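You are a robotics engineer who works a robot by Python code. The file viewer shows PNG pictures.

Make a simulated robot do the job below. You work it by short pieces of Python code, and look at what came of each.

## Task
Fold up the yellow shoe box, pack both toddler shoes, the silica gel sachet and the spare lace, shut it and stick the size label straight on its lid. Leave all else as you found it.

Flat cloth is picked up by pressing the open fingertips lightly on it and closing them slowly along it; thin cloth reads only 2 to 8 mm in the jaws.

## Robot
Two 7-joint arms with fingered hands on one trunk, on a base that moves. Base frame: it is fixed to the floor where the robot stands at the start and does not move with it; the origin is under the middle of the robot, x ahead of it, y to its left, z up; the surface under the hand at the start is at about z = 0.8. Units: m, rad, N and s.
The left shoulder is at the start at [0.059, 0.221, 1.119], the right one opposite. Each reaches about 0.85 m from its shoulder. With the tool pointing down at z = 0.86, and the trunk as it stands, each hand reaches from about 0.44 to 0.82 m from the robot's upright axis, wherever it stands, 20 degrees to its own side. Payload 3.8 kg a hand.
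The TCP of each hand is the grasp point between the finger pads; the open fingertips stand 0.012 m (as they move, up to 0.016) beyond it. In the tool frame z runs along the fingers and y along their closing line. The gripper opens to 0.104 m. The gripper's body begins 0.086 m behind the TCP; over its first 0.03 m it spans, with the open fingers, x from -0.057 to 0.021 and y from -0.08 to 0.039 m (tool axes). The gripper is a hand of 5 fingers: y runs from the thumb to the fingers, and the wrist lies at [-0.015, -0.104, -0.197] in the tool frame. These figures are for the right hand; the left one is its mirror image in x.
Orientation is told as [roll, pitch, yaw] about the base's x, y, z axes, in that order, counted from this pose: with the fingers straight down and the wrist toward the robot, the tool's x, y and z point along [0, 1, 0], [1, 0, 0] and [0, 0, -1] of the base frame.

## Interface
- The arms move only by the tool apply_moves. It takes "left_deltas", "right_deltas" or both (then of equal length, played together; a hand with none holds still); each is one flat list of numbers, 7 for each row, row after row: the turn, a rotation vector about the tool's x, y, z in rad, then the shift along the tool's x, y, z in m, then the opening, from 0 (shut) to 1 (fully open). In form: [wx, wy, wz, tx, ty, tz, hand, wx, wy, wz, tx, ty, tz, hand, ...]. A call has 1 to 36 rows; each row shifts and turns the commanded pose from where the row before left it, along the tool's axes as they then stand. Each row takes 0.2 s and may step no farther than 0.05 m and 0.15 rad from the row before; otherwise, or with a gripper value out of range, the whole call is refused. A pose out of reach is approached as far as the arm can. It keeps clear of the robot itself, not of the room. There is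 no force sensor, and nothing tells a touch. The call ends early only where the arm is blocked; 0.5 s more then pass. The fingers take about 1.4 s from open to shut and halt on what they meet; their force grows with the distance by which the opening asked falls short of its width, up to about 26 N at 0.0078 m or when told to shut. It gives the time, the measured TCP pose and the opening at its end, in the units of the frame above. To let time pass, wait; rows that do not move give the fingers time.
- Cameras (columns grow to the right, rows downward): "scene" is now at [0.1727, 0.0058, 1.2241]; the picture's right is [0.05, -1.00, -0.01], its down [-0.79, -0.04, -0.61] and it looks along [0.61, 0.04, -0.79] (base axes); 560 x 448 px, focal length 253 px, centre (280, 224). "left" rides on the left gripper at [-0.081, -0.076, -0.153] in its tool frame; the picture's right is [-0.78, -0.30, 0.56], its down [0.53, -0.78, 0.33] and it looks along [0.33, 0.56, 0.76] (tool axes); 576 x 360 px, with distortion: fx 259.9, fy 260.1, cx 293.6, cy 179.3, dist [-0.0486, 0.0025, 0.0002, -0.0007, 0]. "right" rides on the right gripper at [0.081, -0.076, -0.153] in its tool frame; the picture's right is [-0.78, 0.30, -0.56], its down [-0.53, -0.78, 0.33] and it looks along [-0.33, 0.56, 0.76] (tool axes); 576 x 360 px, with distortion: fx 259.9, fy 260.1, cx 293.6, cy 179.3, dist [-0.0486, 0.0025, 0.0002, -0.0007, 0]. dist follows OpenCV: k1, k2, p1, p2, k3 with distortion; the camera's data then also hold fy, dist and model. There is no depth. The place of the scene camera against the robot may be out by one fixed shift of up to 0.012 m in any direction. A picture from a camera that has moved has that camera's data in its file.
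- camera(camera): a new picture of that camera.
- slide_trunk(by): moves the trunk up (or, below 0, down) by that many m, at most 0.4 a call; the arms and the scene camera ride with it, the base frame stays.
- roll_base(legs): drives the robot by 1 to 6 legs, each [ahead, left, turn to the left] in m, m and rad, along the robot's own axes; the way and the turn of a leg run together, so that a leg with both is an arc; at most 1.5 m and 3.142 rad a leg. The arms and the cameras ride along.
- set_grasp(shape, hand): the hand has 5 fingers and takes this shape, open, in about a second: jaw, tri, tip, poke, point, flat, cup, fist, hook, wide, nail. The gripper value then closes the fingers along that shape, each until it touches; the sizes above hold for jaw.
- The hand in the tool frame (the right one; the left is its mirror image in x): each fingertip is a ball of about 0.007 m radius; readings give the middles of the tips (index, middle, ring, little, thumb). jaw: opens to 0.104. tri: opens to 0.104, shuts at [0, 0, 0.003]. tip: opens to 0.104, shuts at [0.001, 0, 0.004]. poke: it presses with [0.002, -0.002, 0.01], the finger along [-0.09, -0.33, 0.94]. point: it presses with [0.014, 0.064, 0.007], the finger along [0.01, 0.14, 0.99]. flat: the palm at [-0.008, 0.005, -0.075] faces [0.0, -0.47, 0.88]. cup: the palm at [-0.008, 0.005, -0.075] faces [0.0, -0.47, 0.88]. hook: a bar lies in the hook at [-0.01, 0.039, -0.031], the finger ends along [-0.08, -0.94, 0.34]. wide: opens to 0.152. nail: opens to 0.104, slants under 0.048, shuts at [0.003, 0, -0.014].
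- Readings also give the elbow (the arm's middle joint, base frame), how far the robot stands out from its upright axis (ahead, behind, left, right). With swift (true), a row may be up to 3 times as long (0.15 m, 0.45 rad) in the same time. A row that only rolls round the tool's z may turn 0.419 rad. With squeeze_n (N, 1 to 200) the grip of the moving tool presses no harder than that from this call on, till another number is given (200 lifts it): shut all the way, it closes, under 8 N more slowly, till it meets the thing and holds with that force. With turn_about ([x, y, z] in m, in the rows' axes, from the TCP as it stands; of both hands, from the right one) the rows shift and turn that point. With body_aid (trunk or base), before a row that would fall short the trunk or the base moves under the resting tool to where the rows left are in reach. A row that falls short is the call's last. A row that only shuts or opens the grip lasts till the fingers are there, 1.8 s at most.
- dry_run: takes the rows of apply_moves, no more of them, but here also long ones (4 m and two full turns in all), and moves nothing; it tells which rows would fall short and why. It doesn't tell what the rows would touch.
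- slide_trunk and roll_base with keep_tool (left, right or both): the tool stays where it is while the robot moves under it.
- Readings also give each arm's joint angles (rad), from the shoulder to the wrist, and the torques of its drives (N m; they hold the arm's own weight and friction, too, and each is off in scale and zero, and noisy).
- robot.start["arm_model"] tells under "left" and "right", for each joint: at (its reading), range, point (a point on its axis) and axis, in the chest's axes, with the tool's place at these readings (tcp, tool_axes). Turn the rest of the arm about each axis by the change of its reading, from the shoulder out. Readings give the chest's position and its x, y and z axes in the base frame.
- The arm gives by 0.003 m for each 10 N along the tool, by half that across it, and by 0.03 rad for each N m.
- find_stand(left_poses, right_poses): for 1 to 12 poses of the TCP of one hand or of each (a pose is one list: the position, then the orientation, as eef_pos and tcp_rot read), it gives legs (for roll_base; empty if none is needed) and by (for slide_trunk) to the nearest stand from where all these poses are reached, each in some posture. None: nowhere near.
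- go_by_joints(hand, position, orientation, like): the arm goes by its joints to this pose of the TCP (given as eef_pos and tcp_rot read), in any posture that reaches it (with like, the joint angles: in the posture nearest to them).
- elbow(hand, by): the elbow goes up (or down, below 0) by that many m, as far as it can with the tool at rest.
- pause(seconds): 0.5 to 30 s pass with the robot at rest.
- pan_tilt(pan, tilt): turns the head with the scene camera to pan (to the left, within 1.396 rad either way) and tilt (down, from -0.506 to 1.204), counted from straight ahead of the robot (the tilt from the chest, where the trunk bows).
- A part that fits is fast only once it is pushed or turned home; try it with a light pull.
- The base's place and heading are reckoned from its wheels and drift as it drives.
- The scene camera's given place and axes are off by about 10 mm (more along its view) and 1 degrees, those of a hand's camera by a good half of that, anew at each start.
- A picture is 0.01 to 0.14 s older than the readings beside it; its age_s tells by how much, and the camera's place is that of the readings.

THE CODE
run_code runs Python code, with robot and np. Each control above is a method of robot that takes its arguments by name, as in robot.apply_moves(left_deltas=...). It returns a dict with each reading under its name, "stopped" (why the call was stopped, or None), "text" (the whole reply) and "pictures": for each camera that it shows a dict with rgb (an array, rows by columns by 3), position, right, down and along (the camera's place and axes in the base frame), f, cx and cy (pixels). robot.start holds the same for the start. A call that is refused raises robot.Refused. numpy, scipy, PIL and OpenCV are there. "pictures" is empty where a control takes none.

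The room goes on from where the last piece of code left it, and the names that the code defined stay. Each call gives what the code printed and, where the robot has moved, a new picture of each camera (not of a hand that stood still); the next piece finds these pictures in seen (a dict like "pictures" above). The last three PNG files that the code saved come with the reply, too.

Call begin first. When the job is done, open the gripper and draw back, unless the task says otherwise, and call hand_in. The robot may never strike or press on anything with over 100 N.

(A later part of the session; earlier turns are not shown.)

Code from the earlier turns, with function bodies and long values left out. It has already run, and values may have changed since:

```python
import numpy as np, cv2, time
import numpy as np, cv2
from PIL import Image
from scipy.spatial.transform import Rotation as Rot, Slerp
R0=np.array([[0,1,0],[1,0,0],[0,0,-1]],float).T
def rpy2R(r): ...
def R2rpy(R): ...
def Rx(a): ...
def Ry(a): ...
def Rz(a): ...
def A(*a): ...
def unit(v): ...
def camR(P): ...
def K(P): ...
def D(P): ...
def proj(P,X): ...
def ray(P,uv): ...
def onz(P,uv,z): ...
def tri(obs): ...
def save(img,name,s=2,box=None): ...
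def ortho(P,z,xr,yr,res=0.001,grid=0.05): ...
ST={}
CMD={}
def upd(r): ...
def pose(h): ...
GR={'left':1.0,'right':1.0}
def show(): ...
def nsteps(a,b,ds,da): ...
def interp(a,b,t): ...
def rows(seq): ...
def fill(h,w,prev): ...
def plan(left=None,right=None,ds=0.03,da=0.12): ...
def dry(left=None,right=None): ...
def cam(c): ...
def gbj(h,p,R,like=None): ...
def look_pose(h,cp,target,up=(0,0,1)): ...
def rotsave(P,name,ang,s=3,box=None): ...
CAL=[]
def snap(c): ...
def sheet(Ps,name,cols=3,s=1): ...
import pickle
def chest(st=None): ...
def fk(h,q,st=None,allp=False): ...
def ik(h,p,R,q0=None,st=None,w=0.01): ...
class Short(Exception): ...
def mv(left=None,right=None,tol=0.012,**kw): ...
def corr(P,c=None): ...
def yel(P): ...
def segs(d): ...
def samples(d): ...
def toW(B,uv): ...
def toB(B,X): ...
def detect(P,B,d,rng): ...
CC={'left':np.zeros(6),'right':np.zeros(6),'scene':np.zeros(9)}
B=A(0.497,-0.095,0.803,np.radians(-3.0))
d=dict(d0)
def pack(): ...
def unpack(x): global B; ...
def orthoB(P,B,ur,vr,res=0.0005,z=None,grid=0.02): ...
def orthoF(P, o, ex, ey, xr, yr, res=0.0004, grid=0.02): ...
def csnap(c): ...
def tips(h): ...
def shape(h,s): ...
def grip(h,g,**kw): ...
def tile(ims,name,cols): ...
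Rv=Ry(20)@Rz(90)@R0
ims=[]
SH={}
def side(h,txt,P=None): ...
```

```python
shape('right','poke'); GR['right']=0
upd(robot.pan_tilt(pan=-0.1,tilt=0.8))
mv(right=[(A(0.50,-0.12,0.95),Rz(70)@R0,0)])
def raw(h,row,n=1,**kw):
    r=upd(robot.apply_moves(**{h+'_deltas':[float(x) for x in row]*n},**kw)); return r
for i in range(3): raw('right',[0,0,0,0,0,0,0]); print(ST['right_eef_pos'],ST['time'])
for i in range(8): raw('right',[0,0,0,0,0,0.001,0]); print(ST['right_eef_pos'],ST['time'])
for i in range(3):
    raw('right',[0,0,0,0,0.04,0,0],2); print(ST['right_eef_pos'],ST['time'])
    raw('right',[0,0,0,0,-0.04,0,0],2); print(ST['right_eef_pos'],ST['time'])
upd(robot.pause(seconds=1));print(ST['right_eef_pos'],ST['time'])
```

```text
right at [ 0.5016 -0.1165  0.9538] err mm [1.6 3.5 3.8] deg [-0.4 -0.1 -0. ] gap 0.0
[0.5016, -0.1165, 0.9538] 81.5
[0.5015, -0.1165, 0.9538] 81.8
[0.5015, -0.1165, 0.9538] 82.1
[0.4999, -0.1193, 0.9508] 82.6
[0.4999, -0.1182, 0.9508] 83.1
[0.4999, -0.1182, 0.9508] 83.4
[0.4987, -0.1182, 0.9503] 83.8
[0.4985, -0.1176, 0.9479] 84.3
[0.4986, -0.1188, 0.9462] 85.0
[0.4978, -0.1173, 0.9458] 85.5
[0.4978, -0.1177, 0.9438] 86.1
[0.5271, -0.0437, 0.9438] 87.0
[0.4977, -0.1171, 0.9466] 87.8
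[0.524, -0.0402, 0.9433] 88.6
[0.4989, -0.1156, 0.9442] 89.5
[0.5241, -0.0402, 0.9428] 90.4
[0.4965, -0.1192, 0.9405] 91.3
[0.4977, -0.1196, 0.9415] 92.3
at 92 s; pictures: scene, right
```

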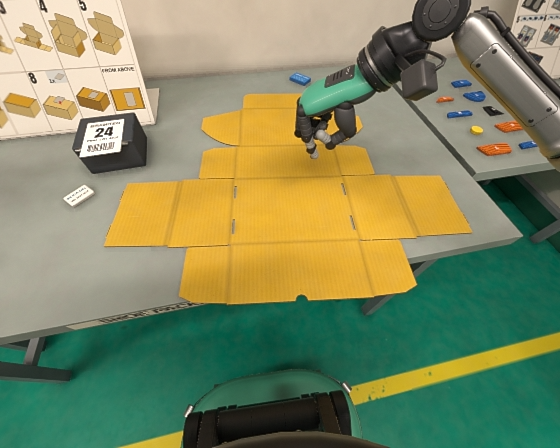

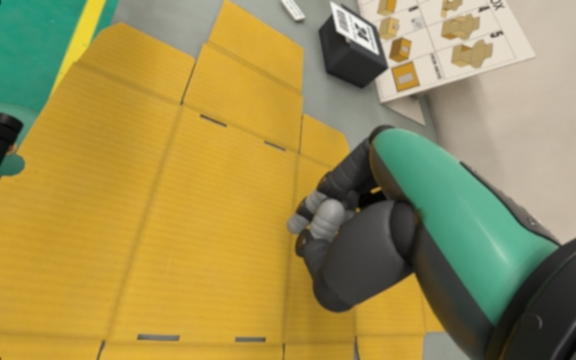

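```python
lib5=r'''
def sync(h): CMD[h]=pose(h)
def gbj(h,p,R,like=None):
    kw={} if like is None else {'like':[float(x) for x in like]}
    r=upd(robot.go_by_joints(hand=h,position=[float(x) for x in p],orientation=[float(x) for x in R2rpy(R)],**kw))
    pp,RR=pose(h); print(h,'gbj at',np.round(pp,4),'q',np.round(ST[h+'_joint angles'],2),r['stopped'])
    CMD[h]=(np.array(p,float),R) if np.linalg.norm(pp-p)<0.006 else pose(h); return r
def plan(left=None,right=None,ds=0.03,da=0.12):
    W={h:w for h,w in(('left',left),('right',right)) if w is not None}
    n=max(len(w) for w in W.values())
    seq={h:[CMD[h]+(GR[h],)] for h in W}
    for i in range(n):
        tg={h:(fill(h,W[h][i],seq[h][-1]) if i<len(W[h]) else seq[h][-1]) for h in W}
        m=max(nsteps(seq[h][-1],tg[h],ds,da) for h in W)
        for h in W:
            a=seq[h][-1]
            for k in range(1,m+1): seq[h].append(interp(a,tg[h],k/m))
    return seq
def mv(left=None,right=None,ds=0.03,da=0.12,quiet=False,tol=0.012,**kw):
    seq=plan(left,right,ds,da)
    n=len(next(iter(seq.values())))-1
    for i in range(0,n,36):
        j=min(i+36,n)
        r=upd(robot.apply_moves(**{h+'_deltas':[float(x) for row in rows(seq[h][i:j+1]) for x in row] for h in seq},**kw))
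        bad=bool(r['stopped'])
        for h in seq:
            CMD[h]=seq[h][j][:2]; GR[h]=seq[h][j][2]
            p,R=pose(h); e=p-CMD[h][0]; ea=Rot.from_matrix(R@CMD[h][1].T).as_rotvec()
            if np.linalg.norm(e)>tol or np.linalg.norm(ea)>0.07*tol/0.012: bad=True
            if (not quiet and j==n) or bad: print(h,'at',np.round(p,4),'err mm',np.round(e*1000,1),'deg',np.round(np.degrees(ea),1),'gap',ST[h+'_finger_gap'])
        if bad:
            print('TEXT:',r['text'].split('time:')[0][:500],'| stopped:',r['stopped']); show()
            for h in seq: sync(h)
            raise Short()
    return r
def jac(h):
    q=np.array(ST[h+'_joint angles']); p,R=fk(h,q); J=np.zeros((6,7))
    for i in range(7):
        qq=q.copy(); qq[i]+=1e-4; pp,RR=fk(h,qq); J[:3,i]=(pp-p)/1e-4; J[3:,i]=Rot.from_matrix(RR@R.T).as_rotvec()/1e-4
    return J
def tau(h): return np.array(ST[h+'_joint torques'])
def force(h,t0):
    # force that the hand puts on the world, from the torque change
    return np.linalg.lstsq(jac(h)[:3].T,tau(h)-t0,rcond=None)[0]
'''
open('/workdir/lib5.py','w').write(lib5); exec(lib5)
gbj('right',A(0.50,-0.12,0.93),Rz(70)@R0,like=ST['right_joint angles'])
gbj('left',A(0.48,0.36,1.02),Rz(-10)@R0,like=ST['left_joint angles'])
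mv(right=[(A(0.50,-0.12,0.826),)]); t0=tau('right')
for z in np.arange(0.824,0.806,-0.002):
    mv(right=[(A(0.50,-0.12,z),)],quiet=True)
    F=force('right',t0)
    print(round(z,4),ST['right_eef_pos'],ST['right_fingertips'][0],np.round(tips('right')[0],4),np.round(F,1))
    if F[2]<-12: break
```

```text
right gbj at [ 0.5009 -0.1199  0.9293] q [ 1.1   0.82 -0.75  1.86  1.48 -1.38 -0.4 ] None
left gbj at [0.4812 0.3603 1.0191] q [ 1.    1.58 -0.53  2.04  1.51 -1.21  0.32] None
right at [ 0.5008 -0.1191  0.8261] err mm [0.8 0.9 0.1] deg [ 0.1 -0.2  0. ] gap 0.0
0.824 [0.5009, -0.1197, 0.8244] [0.0023, 0.001, 0.0025] [ 0.4991 -0.118   0.8219] [-1.6 -1.4  1.3]
0.822 [0.501, -0.1196, 0.8216] [0.0023, 0.001, 0.0025] [ 0.4992 -0.1179  0.8191] [-1.  -1.2  1.1]
0.82 [0.4999, -0.1206, 0.8191] [0.0023, 0.001, 0.0025] [ 0.4981 -0.1189  0.8166] [-1.6 -1.1  1.1]
0.818 [0.5, -0.1198, 0.818] [0.0023, 0.001, 0.0025] [ 0.4982 -0.1181  0.8155] [ 0.4  0.6 -0.3]
0.816 [0.4983, -0.1194, 0.8165] [0.0023, 0.001, 0.0025] [ 0.4965 -0.1177  0.814 ] [-0.4 -0.5  0.4]
0.814 [0.4997, -0.1203, 0.8133] [0.0023, 0.001, 0.0025] [ 0.4979 -0.1186  0.8108] [ 0.1  0.3 -0.8]
0.812 [0.4997, -0.1213, 0.8143] [0.0023, 0.001, 0.0025] [ 0.4979 -0.1196  0.8118] [-2.  -0.4 -2.9]
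0.81 [0.5009, -0.12, 0.8139] [0.0012, -0.0007, 0.0023] [ 0.4995 -0.1202  0.8116] [-0.6 -2.  -6.4]
0.808 [0.5005, -0.118, 0.8136] [0.0018, -0.0018, 0.0013] [ 0.4982 -0.1191  0.8123] [-0.4 -3.4 -8.6]
at 100 s; pictures: scene, right
```

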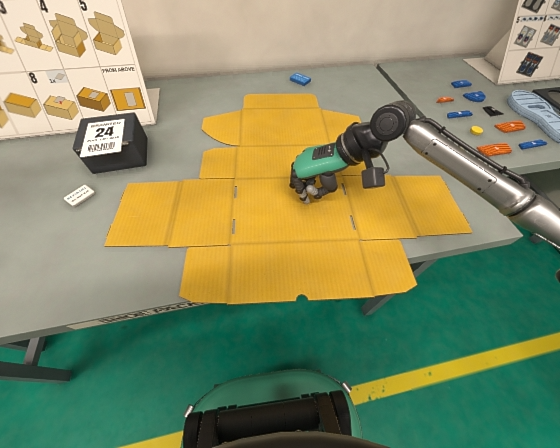

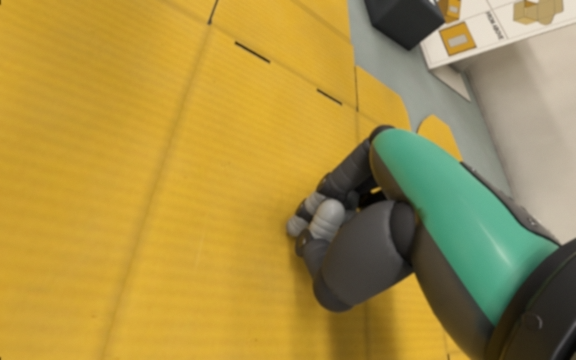

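```python
lib6=r'''
ANG=dict(F=0,Bk=0,eFL=0,eFR=0,eBL=0,eBR=0,oL=0,oR=0,r1L=0,r1R=0,r2L=0,r2R=0,lid=0,dL=0,dR=0,tk=0)
def BW(u,v=None,w=0,B_=None):
    b=B if B_ is None else B_
    p=np.array([u,v,w],float) if v is not None else np.array(u,float)
    return b[:3]+(p/1000)@Rz(np.degrees(b[3])).T
def WB(X,B_=None):
    b=B if B_ is None else B_
    return (np.array(X)-b[:3])@Rz(np.degrees(b[3]))*1000
def RB(): return Rz(np.degrees(B[3]))
def frames(a):
    # each frame: origin, out direction, along-hinge direction, inner normal
    def child(o,out,al,n,ang):
        c,s=np.cos(np.radians(ang)),np.sin(np.radians(ang)); return (o,c*out+s*n,al,c*n-s*out)
    U,V,Wn=np.eye(3); f={}
    f['F']=child(-86*U,-U,V,Wn,a['F']); f['Bk']=child(86*U,U,V,Wn,a['Bk'])
    for S,s in(('L',1),('R',-1)):
        for wn,k in(('F','eF'),('Bk','eB')):
            o,out,al,n=f[wn]; f[k+S]=child(o+s*125*V,s*V,out,n,a[k+S])
        f['o'+S]=child(s*128.5*V,s*V,U,Wn,a['o'+S])
        o,out,al,n=f['o'+S]; f['r1'+S]=child(o+115*out,out,al,n,a['r1'+S])
        o,out,al,n=f['r1'+S]; f['r2'+S]=child(o+7.5*out,out,al,n,a['r2'+S])
    o,out,al,n=f['Bk']; f['lid']=child(o+116*out,out,al,n,a['lid'])
    o,out,al,n=f['lid']; f['tk']=child(o+169*out,out,al,n,a['tk'])
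    for S,s in(('L',1),('R',-1)): f['d'+S]=child(o+s*117.5*V,s*V,out,n,a['d'+S])
    return f
EAR=[(0,3),(78,3),(83,8),(83,97),(60,109),(0,112)]
POLY={'F':[(0,-125),(116,-125),(116,-10),(108,-7),(106,0),(108,7),(116,10),(116,125),(0,125)],'Bk':[(0,-125),(116,-125),(116,125),(0,125)],
 'lid':[(0,-117.5),(169,-117.5),(169,117.5),(0,117.5)],'tk':[(0,-112),(63,-112),(76,-107),(81,-94),(81,94),(76,107),(63,112),(0,112)]}
for S in'LR':
    POLY['eF'+S]=EAR;POLY['eB'+S]=EAR
    POLY['o'+S]=[(0,-88),(115,-88),(115,88),(0,88)]; POLY['r1'+S]=[(0,-83.5),(7.5,-83.5),(7.5,83.5),(0,83.5)]
    POLY['r2'+S]=[(0,-83.5),(112,-80.5),(112,80.5),(0,83.5)]
    POLY['d'+S]=[(0,3),(15,4),(42,13),(66,30),(87,52),(105,76),(105,127),(0,163)]
def PP(k,out,al,n=0,a=None):
    o,e1,e2,e3=frames(a or ANG)[k]; return o+out*e1+al*e2+n*e3
def polys(a=None):
    f=frames(a or ANG); R={'base':np.array([(-86,-128.5,0),(86,-128.5,0),(86,128.5,0),(-86,128.5,0)],float)}
    for k,(o,e1,e2,e3) in f.items(): R[k]=np.array([o+x*e1+y*e2 for x,y in POLY[k]])
    return R
def dens(pl,n=6): return np.concatenate([np.linspace(pl[i],pl[(i+1)%len(pl)],n,endpoint=False) for i in range(len(pl))])
def overlay(P,s=2,a=None,box=None,keys=None,B_=None):
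    im=cv2.resize(P['rgb'],None,fx=s,fy=s,interpolation=cv2.INTER_CUBIC); ov=im.copy()
    for k,pl in polys(a).items():
        if keys and k not in keys: continue
        X=BW(dens(pl),B_=B_); uv=proj(P,X); Xc=(X-P['position'])@camR(P)
        ok=(Xc[:,2]>0.02)&(np.hypot(Xc[:,0],Xc[:,1])<2.2*Xc[:,2])
        uv=(uv+0.5)*s-0.5
        for i in range(len(uv)):
            j=(i+1)%len(uv)
            if ok[i] and ok[j]: cv2.line(ov,tuple(int(x*16) for x in uv[i]),tuple(int(x*16) for x in uv[j]),(0,0,255),1,cv2.LINE_AA,4)
    im=cv2.addWeighted(im,0.4,ov,0.6,0)
    if box: im=im[int(box[1]*s):int(box[3]*s),int(box[0]*s):int(box[2]*s)]
    return im
def masks(P):
    im=P['rgb'].astype(np.float32); r,g,b=im[...,0],im[...,1],im[...,2]
    sat=(r-b)/(r+10); y=np.clip((sat-0.25)/0.3,0,1)*((g>0.5*r)&(r>70))
    bg=(sat<0.3)&(np.minimum(r,g)>95)&(b>80)
    floor=(g>1.8*r)&(b>0.6*g)&(g>50)
    known=(y>0.5)|bg|floor
    known=cv2.morphologyEx(known.astype(np.uint8),cv2.MORPH_CLOSE,np.ones((3,3),np.uint8))
    known=cv2.erode(known,np.ones((3,3),np.uint8))
    return y.astype(np.float32),known.astype(np.float32)
def clipz(X,P,zmin=0.03):
    z=(X-P['position'])@P['along']; out=[]
    for i in range(len(X)):
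        j=(i+1)%len(X)
        if z[i]>=zmin: out.append(X[i])
        if (z[i]>=zmin)!=(z[j]>=zmin): out.append(X[i]+(X[j]-X[i])*(zmin-z[i])/(z[j]-z[i]))
    return np.array(out)
def undist(P):
    if 'dist' not in P: return P
    Q=dict(P); Q['rgb']=cv2.undistort(P['rgb'],K(P),D(P)); Q.pop('dist'); return Q
def sil(P,a,b,s=2):
    H,W=P['rgb'].shape[:2]; m=np.zeros((H*s,W*s),np.uint8); Rc=camR(P)
    for k,pl in polys(a).items():
        X=clipz(BW(pl,B_=b),P)
        if len(X)<3: continue
        Xc=(X-P['position'])@Rc; uv=Xc[:,:2]/Xc[:,2:]*[P['f'],P.get('fy',P['f'])]+[P['cx'],P['cy']]
        cv2.fillPoly(m,[np.round(((uv+0.5)*s-0.5)*16).astype(np.int32)],255,cv2.LINE_8,4)
    return cv2.resize(m,(W,H),interpolation=cv2.INTER_AREA).astype(np.float32)/255
def fit(Ps,keys=(),pos=True,step=8,apply=True,verbose=True):
    global B
    Ps=[undist(P) for P in Ps]; M=[masks(P) for P in Ps]
    var=(['x','y','yaw'] if pos else [])+list(keys)
    def un(x):
        a=dict(ANG); b=B.copy()
        for k,v in zip(var,x):
            if k=='x': b[0]+=v/1000
            elif k=='y': b[1]+=v/1000
            elif k=='yaw': b[3]+=np.radians(v)/4
            elif isinstance(k,tuple):
                for kk in k: a[kk]+=v
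            else: a[k]+=v
        return a,b
    def cost(x):
        a,b=un(x); return sum(float((np.abs(sil(P,a,b)-y)*kn).sum()) for P,(y,kn) in zip(Ps,M))
    x=np.zeros(len(var)); c=cost(x); c0=c; st=step
    while st>0.3:
        imp=False
        for i in range(len(var)):
            for sg in(1,-1):
                while True:
                    xx=x.copy(); xx[i]+=sg*st; cc=cost(xx)
                    if cc<c-0.5: x,c,imp=xx,cc,True
                    else: break
        if not imp: st/=2
    a,b=un(x)
    if apply: ANG.update(a); B=b
    if verbose: print('fit',round(c0),'->',round(c),'B',np.round(b[:2],4),round(np.degrees(b[3]),2),{k:round(float(v),1) for k,v in a.items() if v})
    return a,b
def roll(*legs,**kw):
    r=upd(robot.roll_base(legs=[[float(x) for x in l] for l in legs],**kw)); print('base',ST['robot x, y, heading'],r['stopped'])
    for h in('left','right'): sync(h)
    return r
def resync(h):
    p,R=pose(h); gbj(h,p,R,like=ST[h+'_joint angles'])
def pt(p,t): upd(robot.pan_tilt(pan=float(p),tilt=float(t)))
'''
open('/workdir/lib6.py','w').write(lib6); exec(lib6)
mv(right=[(A(0.50,-0.12,0.90),),(A(0.50,-0.36,1.0),Rz(20)@R0)])
roll([-0.2,-0.085,np.radians(-3.8)])
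pt(0,0.6)
P=csnap('scene'); t=time.time(); fit([P]); print(time.time()-t)
save(overlay(P),'a.png',1); show()
```

```text
right at [ 0.4979 -0.3588  0.9984] err mm [-2.1  1.2 -1.6] deg [ 0.3 -0.3 -0.1] gap 0.0
base [-0.2024, -0.0736, -0.078] None
fit 10006 -> 9870 B [ 0.4918 -0.0886] -4.16 {}
0.3486061096191406
left [0.3059 0.249  1.0189] [  0.    0.1 -14.3] gap 0.1037 jaw q [ 1.    1.57 -0.53  2.04  1.52 -1.22  0.31] elb [-0.07  0.43  1.13]
right [ 0.2692 -0.4695  0.9978] [ 0.1  0.  15.6] gap 0.0 poke q [ 0.88  1.49 -0.44  1.94  1.56 -1.19  0.08] elb [-0.13 -0.59  1.11]
t 106.2 stopped None base [-0.202, -0.0735, -0.078] trunk [-0.2, 0.256]
at 106 s; pictures: scene, right, left, a.png
```

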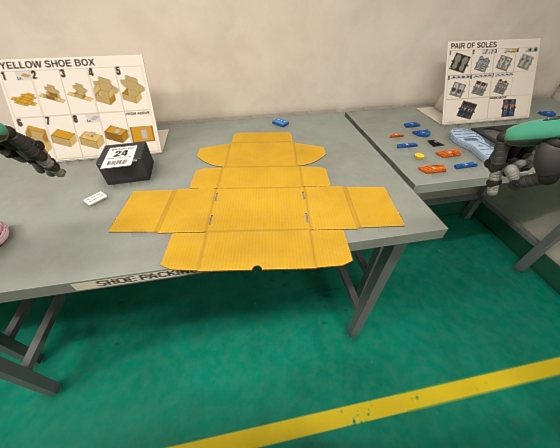

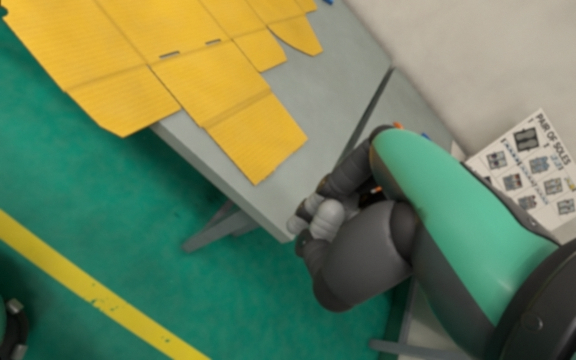

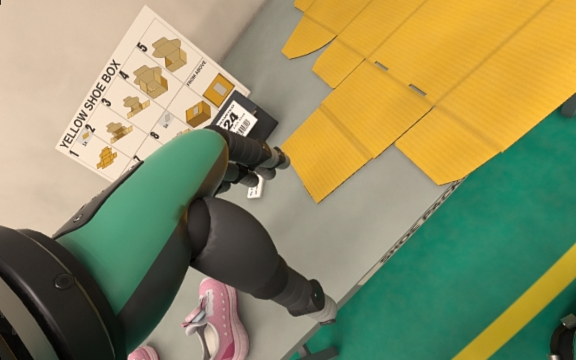

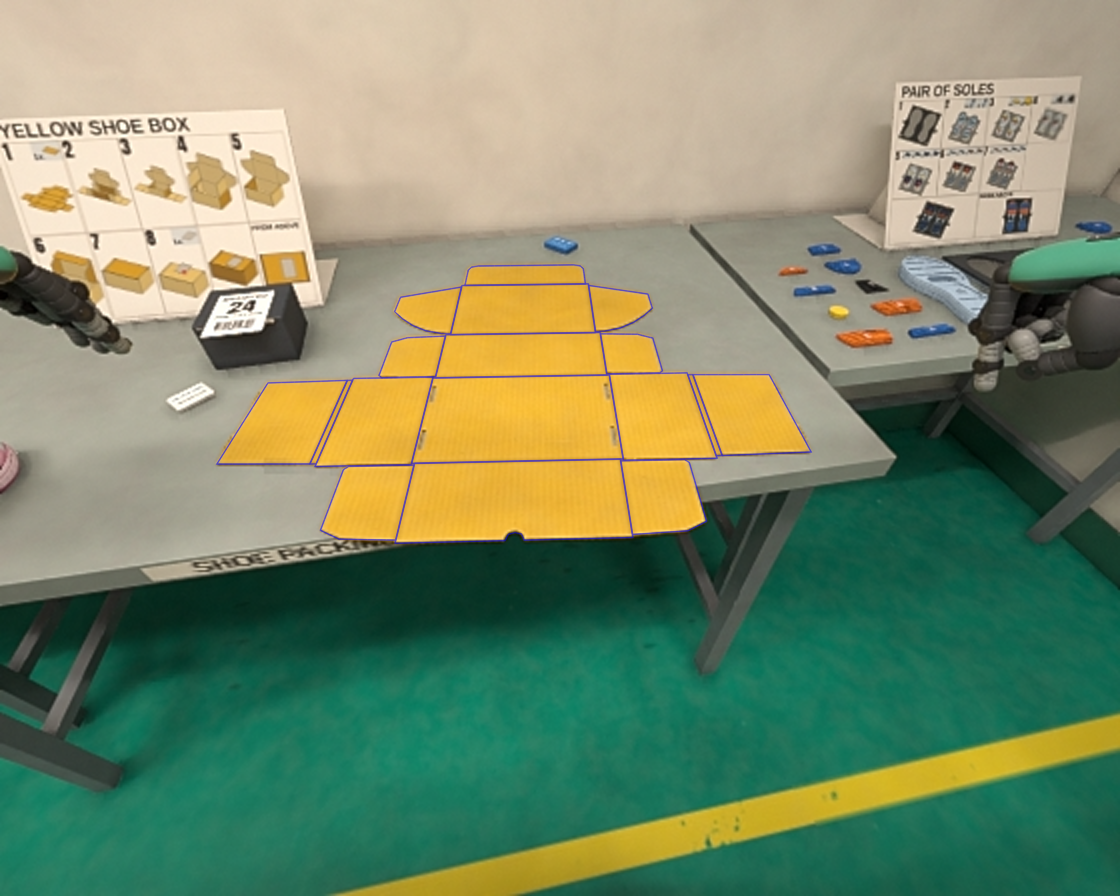

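```python
lib7=r'''
def TR(yaw=0,pitch=0,roll=0): return RB()@Rz(yaw)@Ry(pitch)@Rx(roll)@R0
def at(ptool,uvw,R,g=None): return (BW(uvw)-R@np.array(ptool,float),R,g)
O3=np.zeros(3)
def tipsB(h): return np.round(WB(tips(h)),1)
def cmdB(h): return np.round(WB(CMD[h][0]),1)
def chk(h,wps):
    q=np.array(ST[h+'_joint angles']); prev=CMD[h]+(0,); worst=0
    for w in wps:
        tg=fill(h,w,prev); m=nsteps(prev,tg,0.05,0.2)
        for k in range(1,m+1):
            p,R,_=interp(prev,tg,k/m); q,e=ik(h,p,R,q); worst=max(worst,e)
        prev=tg
    print(h,'ik worst',round(worst,4),'q end',np.round(q,2)); return worst
def dryok(left=None,right=None):
    seq=plan(left,right,3.0,3.0)
    r=robot.dry_run(**{h+'_deltas':[float(x) for row in rows(s) for x in row] for h,s in seq.items()})
    t=r['text'].split('\nleft fingertips')[0].split('\nright fingertips')[0]; print('dry:',t[:700]); return 'every row is in reach' in t
'''
open('/workdir/lib7.py','w').write(lib7); exec(lib7)
resync('left'); resync('right')
shape('right','flat')
RH=TR(-75); MID={'right':A(-0.0107,0.102,-0.0147),'left':A(0.0107,0.102,-0.0147)}
RF=TR(15,-25)
Lw=[at(O3,(-20,30,120),RH,1),at(O3,(-20,30,25),RH)]
Rw=[at(MID['right'],(-260,-120,60),RF),at(MID['right'],(-240,-70,-28),RF)]
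dryok(left=Lw,right=Rw)
```

```text
left gbj at [0.3047 0.2492 1.0191] q [ 1.    1.57 -0.53  2.03  1.52 -1.22  0.31] None
right gbj at [ 0.27   -0.4686  0.9968] q [ 0.88  1.48 -0.44  1.94  1.55 -1.2   0.08] None
dry: right hand would fall short: row 1, 2 (row 1: joint 4 at its end (1 is at the shoulder); short by 0.19 m and 0.244 rad; another posture of the arm reaches the last pose; with body_aid the robot looks for a place from which the rows are in reach)
at 109 s; pictures: scene
```

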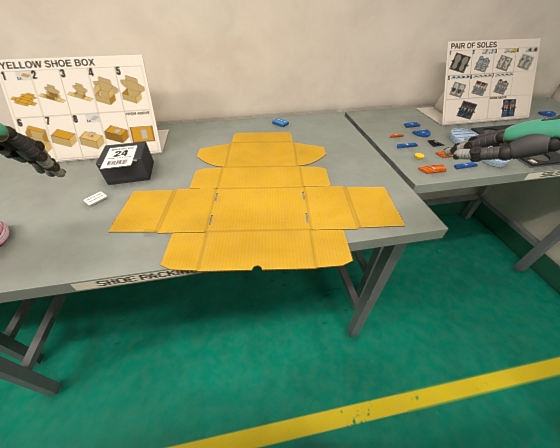

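```python
for yaw,pitch in[(35,-20),(50,-20),(60,-20)]:
    RF=TR(yaw,0)@Rot.from_euler('x',0).as_matrix(); RF=TR(yaw,pitch)
    Rw=[at(MID['right'],(-200,-150,120),RF),at(MID['right'],(-230,-90,-20),RF)]
    print(yaw,pitch); chk('right',Rw); dryok(right=Rw)
chk('left',Lw); dryok(left=Lw)
```

```text
35 -20
right ik worst 0.0084 q end [ 0.44  1.16 -1.12  2.31 -0.18 -0.58  1.1 ]
dry: every row is in reach
50 -20
right ik worst 0.0 q end [ 0.3   1.18 -0.83  2.19  0.72 -0.31  0.12]
dry: every row is in reach
60 -20
right ik worst 0.0 q end [ 0.51  1.21 -0.97  2.07  1.56 -0.32 -0.71]
dry: every row is in reach
left ik worst 0.0 q end [ 1.39  0.17 -0.89  0.6   1.44 -1.27 -1.09]
dry: every row is in reach
at 109 s; pictures: scene
```

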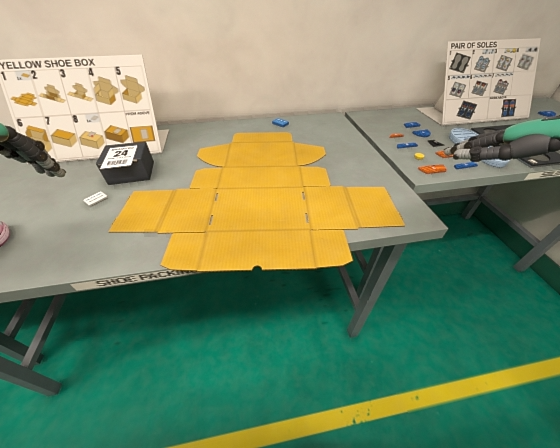

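```python
RH=TR(-65); RF=TR(38,-22)
Lw=[at(O3,(-10,30,120),RH,1),at(O3,(-10,30,22),RH)]
Rw=[at(MID['right'],(-200,-150,120),RF),at(MID['right'],(-225,-60,20),RF),at(MID['right'],(-225,-60,-25),RF)]
if dryok(left=Lw,right=Rw):
    mv(left=Lw,right=Rw)
    t0=tau('left')
    for w in(14,10,7):
        mv(left=[at(O3,(-10,30,w),RH)],quiet=True); print(w,tipsB('left')[:,2],np.round(force('left',t0),1))
    print(tipsB('right')); show()
```

```text
dry: every row is in reach
left at [ 0.4842 -0.0587  0.8264] err mm [ 0.2 -0.7 -0.4] deg [ 0.  -0.1  0.2] gap 0.1037
right at [ 0.1826 -0.1715  0.7261] err mm [-0.5  1.4 -1.8] deg [ 0.1  0.2 -0. ] gap 0.0
14 [12.1 10.8 15.3 33.5 12.7] [-0.1 -0.3  0.5]
10 [ 7.7  6.4 10.9 29.1  8.3] [-0.1  0.1 -0.6]
7 [ 7.3  6.  10.5 28.8  7.5] [ 0.  -0.9 -4. ]
[[-248.1  -48.6  -23.1]
 [-224.   -57.5  -21.9]
 [-217.1  -80.8  -20.4]
 [-224.7 -113.9  -17.1]
 [-300.7  -52.7  -13.8]]
left [ 0.4836 -0.0588  0.8143] [  0.2  -0.2 -69. ] gap 0.1032 jaw q [ 1.32  0.18 -0.83  0.69  1.3  -1.18 -0.9 ] elb [0.15 0.15 1.02]
right [ 0.1824 -0.1715  0.726 ] [  0.2 -21.9  33.7] gap 0.0 flat q [ 0.34  1.03 -1.01  2.24 -0.12 -0.53  0.92] elb [-0.13 -0.54  0.96]
t 115.6 stopped None base [-0.202, -0.0735, -0.078] trunk [-0.2, 0.256]
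at 116 s; pictures: scene, right, left
```

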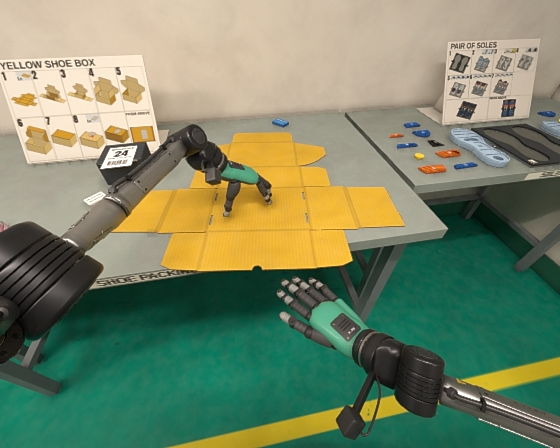

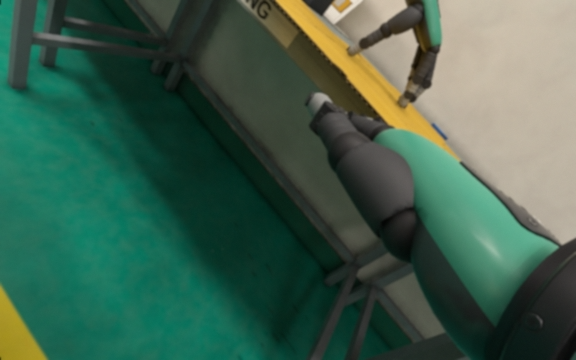

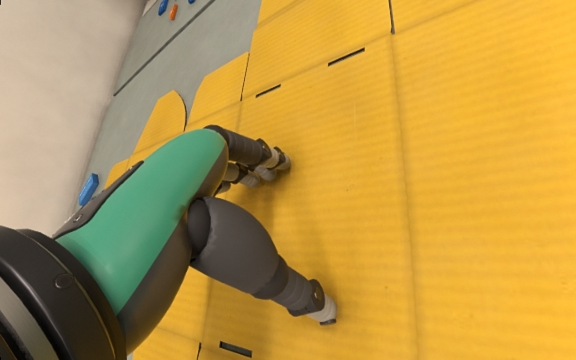

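```python
mv(left=[at(O3,(-10,30,3),RH)],quiet=True); print(np.round(force('left',t0),1))
RING={'right':A(-0.0313,0.0888,-0.0152),'left':A(0.0313,0.0888,-0.0152)}
def wa(k,ang,out,al,n):
    a=dict(ANG); a[k]=ang; return PP(k,out,al,n,a)
tr0=tau('right')
mv(right=[at(RING['right'],(-178,-70,-24),RF)],ds=0.015)
mv(right=[at(RING['right'],wa('F',th,92,-70,-9),RF) for th in range(0,51,10)],ds=0.01)
print(tipsB('right'),np.round(force('left',t0),1))
ANG['F']=50; P=csnap('scene'); fit([P],['F'],apply=False); save(overlay(P,3,box=(100,120,420,320)),'a.png',1)
```

```text
[-0.6 -1.6 -7.4]
right at [ 0.2269 -0.1636  0.7323] err mm [-1.2 -1.4 -1.1] deg [ 0.2  0.  -0.2] gap 0.0
right at [ 0.2523 -0.1632  0.8232] err mm [-1.7  0.9  1.1] deg [-0.1  0.3  0. ] gap 0.0
[[-178.8  -35.3   72.5]
 [-154.8  -43.9   75. ]
 [-150.4  -67.6   78. ]
 [-154.9 -100.    81. ]
 [-231.5  -39.1   83.2]] [-2.9 -0.6 -9.3]
fit 10638 -> 10413 B [ 0.4948 -0.0911] -3.66 {'F': 50.0}
at 120 s; pictures: scene, right, left, a.png
```

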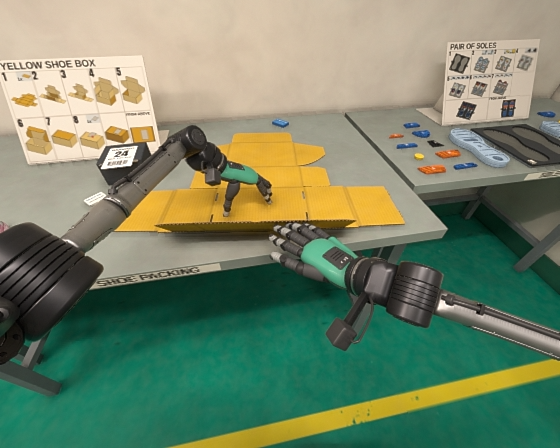

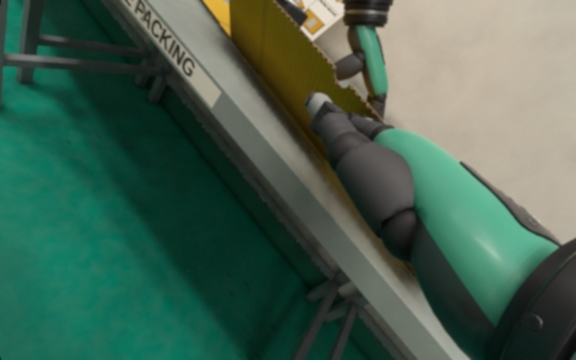

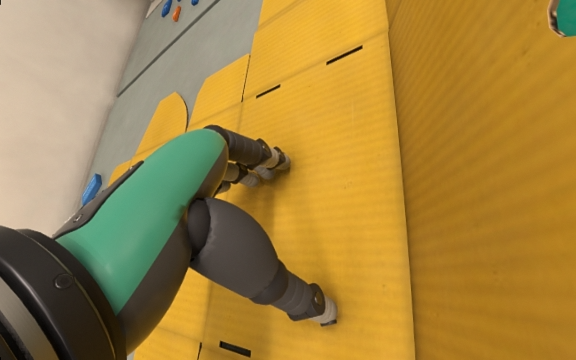

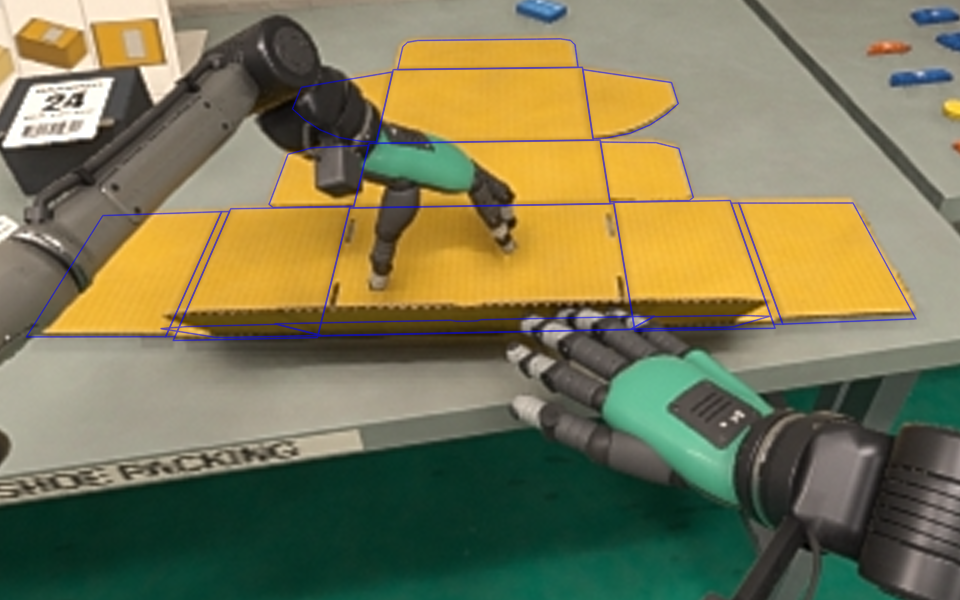

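```python
print(ST['right_fingertips'])
def ft(h,i): return np.array(ST[h+'_fingertips'][i])
RG=ft('right',2)
mv(right=[at(RG,wa('F',th,92,-70,-10),RF) for th in (70,80,90,100)],ds=0.01)
print(tipsB('right'),np.round(force('left',t0),1))
ANG['F']=100; P=csnap('scene'); im1=overlay(P,2.5,box=(100,120,420,320))
mv(right=[at(RG,wa('F',th,92,-70,-10),RF) for th in (90,80,70,60,50,40)]+[at(RG,(-230,-90,40),RF)],ds=0.012)
upd(robot.pause(seconds=1))
P=csnap('scene'); ANG['F']=60; im2=overlay(P,2.5,box=(100,120,420,320)); tile([im1,im2],'a.png',2)
```

```text
[[0.0109, 0.0923, -0.0214], [-0.0107, 0.1059, -0.0187], [-0.032, 0.0967, -0.0257], [-0.0548, 0.076, -0.0372], [0.0403, 0.0555, -0.0475]]
right at [ 0.3212 -0.1685  0.838 ] err mm [-1.6  2.2  0.9] deg [-0.1 -0.2  0.3] gap 0.0
[[-108.7  -34.    88.2]
 [ -86.4  -43.8   90.4]
 [ -80.4  -67.    91.1]
 [ -85.6 -100.2   94.6]
 [-163.1  -39.4   97.9]] [-3.4  0.5 -7.1]
right at [ 0.1697 -0.1789  0.7847] err mm [-1.9  0.8 -0. ] deg [-0.1 -0.1  0. ] gap 0.0
at 128 s; pictures: scene, right, left, a.png
```

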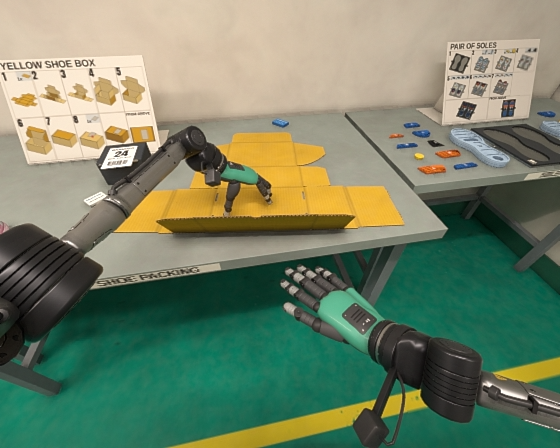

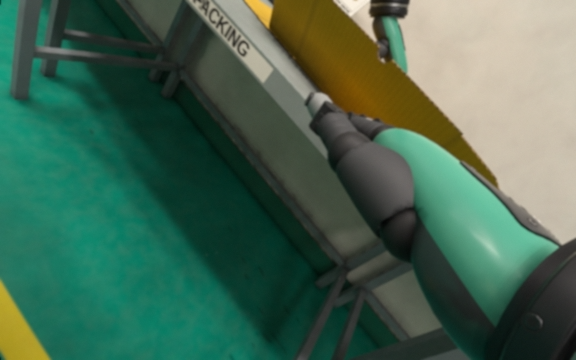

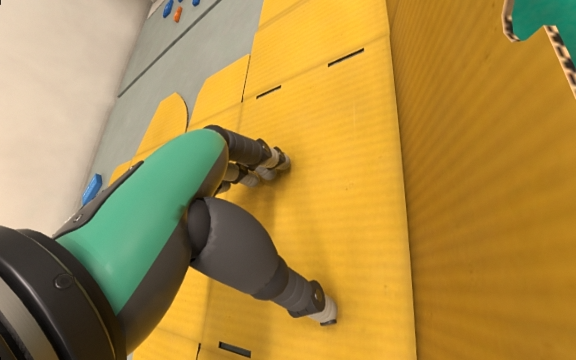

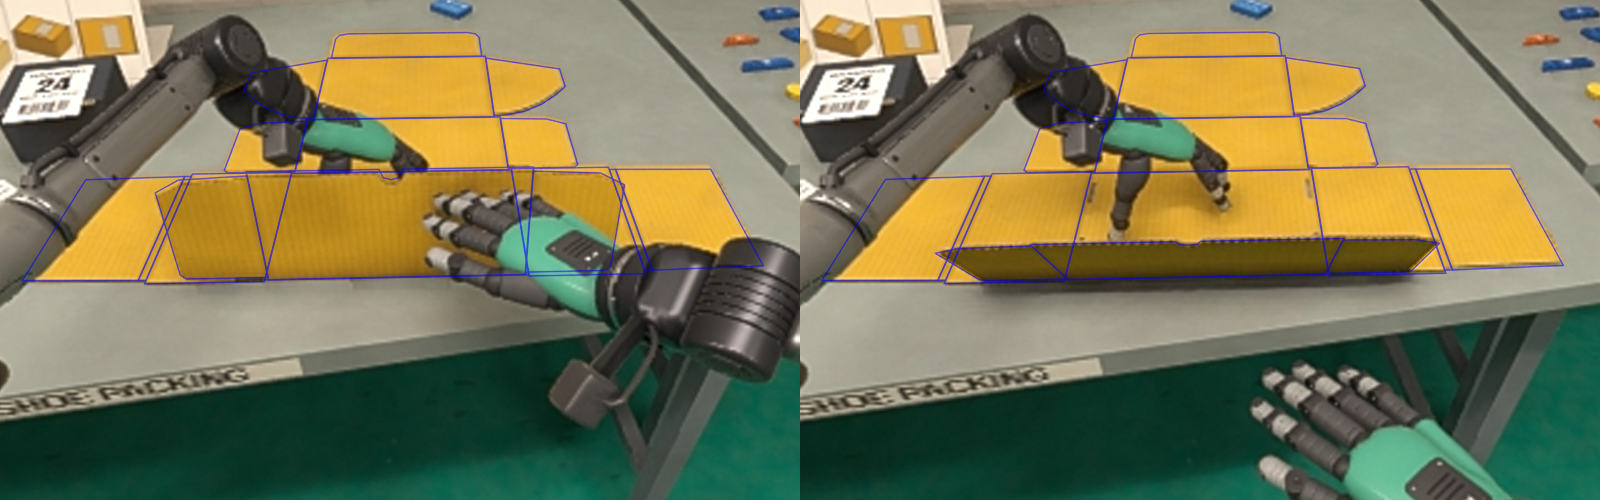

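```python
mv(left=[at(O3,(-10,30,60),RH)],right=[at(RG,(-215,-90,150),RF),at(RG,(-170,-90,160),RF)])
roll([0.07,0,0]); resync('left'); resync('right')
P=csnap('scene'); Pl=csnap('left'); fit([P,Pl],[]); 
RH=TR(-70)
Lw=[at(O3,(50,30,50),RH),at(O3,(50,30,15),RH)]
Rw=[at(RG,(-185,-80,150),RF),at(RG,(-165,-70,85),RF)]
dryok(left=Lw,right=Rw)
save(overlay(P,2.5,box=(100,120,460,360)),'a.png',1)
```

```text
left at [ 0.4846 -0.0577  0.8353] err mm [  0.6   0.3 -29.5] deg [ 0.1 -0.   0.2] gap 0.1037
right at [ 0.1759 -0.1789  0.8262] err mm [-55.6   5.2 -78.5] deg [-0.  -0.  -0.1] gap 0.0
TEXT:  | stopped: None
left [ 0.4846 -0.0577  0.8353] [  0.1   0.1 -69. ] gap 0.1037 jaw q [ 1.35  0.22 -0.87  0.74  1.34 -1.2  -0.85] elb [0.15 0.16 1.03]
right [ 0.1759 -0.1789  0.8262] [ -0.1 -22.   33.8] gap 0.0 flat q [ 0.52  1.22 -0.99  2.51  0.14 -0.69  0.91] elb [-0.12 -0.57  1.01]
t 128.7 stopped None base [-0.202, -0.0735, -0.078] trunk [-0.2, 0.256]
Traceback (most recent call last):
  File "code23", line 2, in <module>
    mv(left=[at(O3,(-10,30,60),RH)],right=[at(RG,(-215,-90,150),RF),at(RG,(-170,-90,160),RF)])
    ~~^^^^^^^^^^^^^^^^^^^^^^^^^^^^^^^^^^^^^^^^^^^^^^^^^^^^^^^^^^^^^^^^^^^^^^^^^^^^^^^^^^^^^^^^
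Short
at 129 s; pictures: scene, right, left
```

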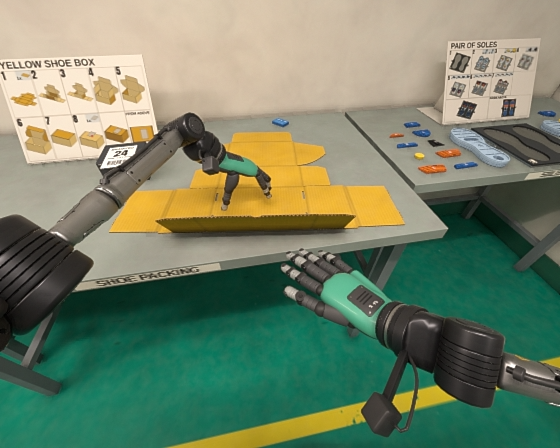

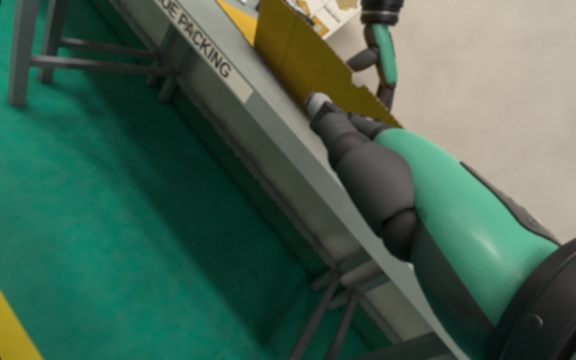

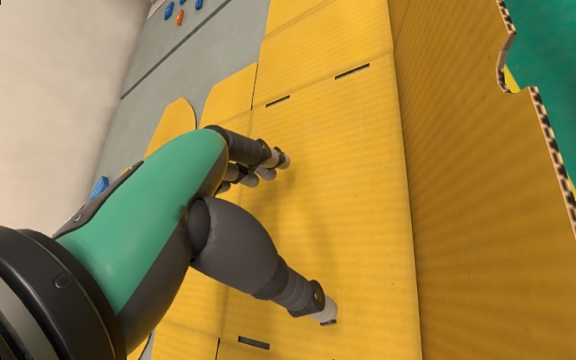

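```python
mv(left=[at(O3,(-10,30,70),RH)])
roll([0.0,0,np.radians(-18)],keep_tool='both'); resync('left'); resync('right')
pt(0.3,0.62)
P=csnap('scene'); Pl=csnap('left'); ANG['F']=62; fit([P,Pl],[]); 
RH=TR(-70)
Lw=[at(O3,(50,30,50),RH),at(O3,(50,30,15),RH)]
Rw=[at(RG,(-165,-70,80),RF),at(RG,wa('F',100,92,-70,-10),RF),at(RG,wa('F',140,92,-70,-10),RF)]
dryok(left=Lw,right=Rw); chk('left',Lw); chk('right',Rw)
tile([overlay(P,2,box=(100,120,460,360))[:360],overlay(Pl,1)[:, :576].repeat(1,0)[:360][:, :576].copy()][:1],'a.png',1)
```

```text
left at [ 0.4816 -0.0588  0.8757] err mm [-2.4 -0.8  0.9] deg [-0.3 -0.1 -0.3] gap 0.1038
base [-0.2049, -0.0735, -0.399] None
left gbj at [ 0.4828 -0.0657  0.875 ] q [ 1.1   0.79 -0.66  1.31  1.38 -1.27 -0.59] None
right gbj at [ 0.175  -0.1833  0.8257] q [ 0.83  0.82 -1.21  2.29  0.46 -0.73  0.51] None
fit 18498 -> 18118 B [ 0.4913 -0.0926] -4.28 {'F': 62.0}
dry: every row is in reach
left ik worst 0.0 q end [ 1.28  0.54 -0.7   0.7   1.39 -1.24 -1.01]
right ik worst 0.0 q end [ 1.17  0.33 -1.29  1.44  0.96 -0.54  0.08]
at 135 s; pictures: scene, right, left, a.png
```

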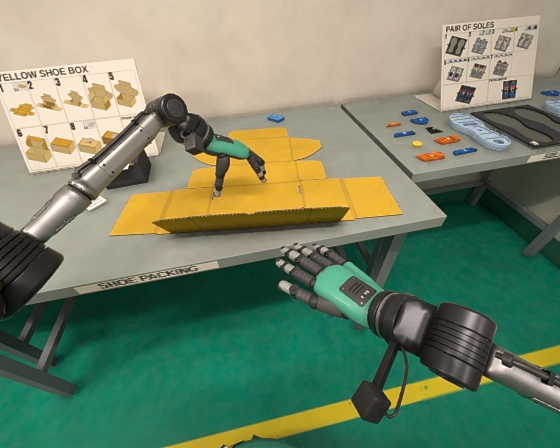

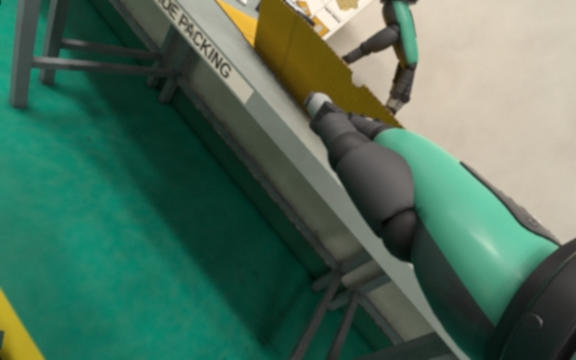

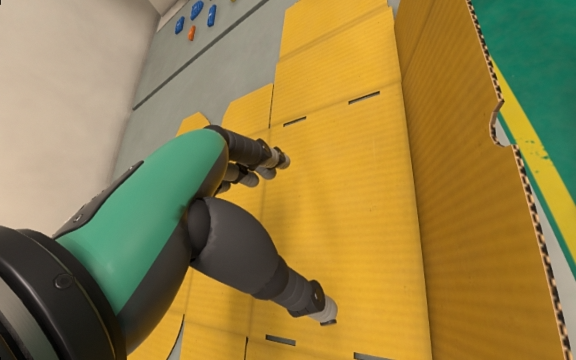

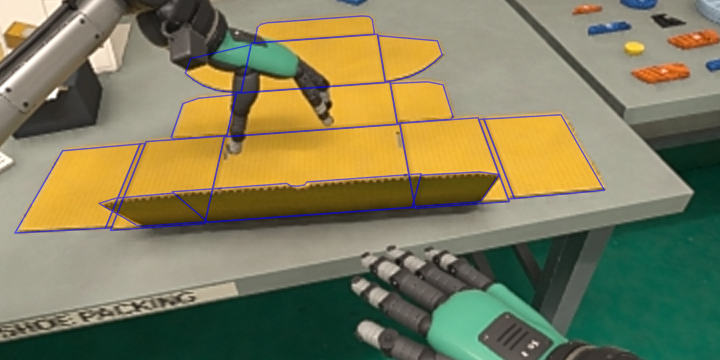

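```python
mv(left=Lw); t0=tau('left')
mv(left=[at(O3,(50,30,3),RH)],ds=0.005); print(tipsB('left'),np.round(force('left',t0),1))
mv(right=[at(RG,(-165,-70,78),RF)]+[at(RG,wa('F',th,92,-70,-10),RF) for th in (70,85,100,110,120,128,135)],ds=0.012)
print(tipsB('right'),np.round(force('left',t0),1))
ANG['F']=135; P=csnap('scene'); im1=overlay(P,2.5,box=(100,100,420,300))
mv(right=[at(RG,wa('F',th,92,-70,-10),RF) for th in (120,105,90,75,60)],ds=0.012)
upd(robot.pause(seconds=1))
P=csnap('scene'); ANG['F']=90; im2=overlay(P,2.5,box=(100,100,420,300)); tile([im1,im2],'a.png',2)
```

```text
left at [ 0.5426 -0.0657  0.8181] err mm [-0.8  0.8 -1.7] deg [-0.1  0.3  0.1] gap 0.1038
left at [ 0.5429 -0.0642  0.8137] err mm [-0.5  2.3  5.9] deg [-0.9 -0.3  0. ] gap 0.1034
[[ 63.8 -24.3   7.5]
 [ 78.4 -18.9   6.8]
 [ 96.4 -14.6  10.7]
 [109.3  -5.2  28.8]
 [ 28.3  88.7   5.8]] [ 0.8 -1.1 -8. ]
right at [ 0.3734 -0.1777  0.8185] err mm [-0.5  0.6  1.6] deg [ 0.1 -0.4  0.1] gap 0.0
[[ -57.7  -35.9   67.6]
 [ -33.4  -45.8   71.4]
 [ -27.7  -68.7   72.9]
 [ -32.8 -102.2   75.4]
 [-110.2  -41.3   78.7]] [-2.2  0.  -7. ]
right at [ 0.2596 -0.1694  0.8188] err mm [-1.9  0.5 -0.6] deg [0.1 0.1 0.1] gap 0.0
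at 148 s; pictures: scene, right, left, a.png
```

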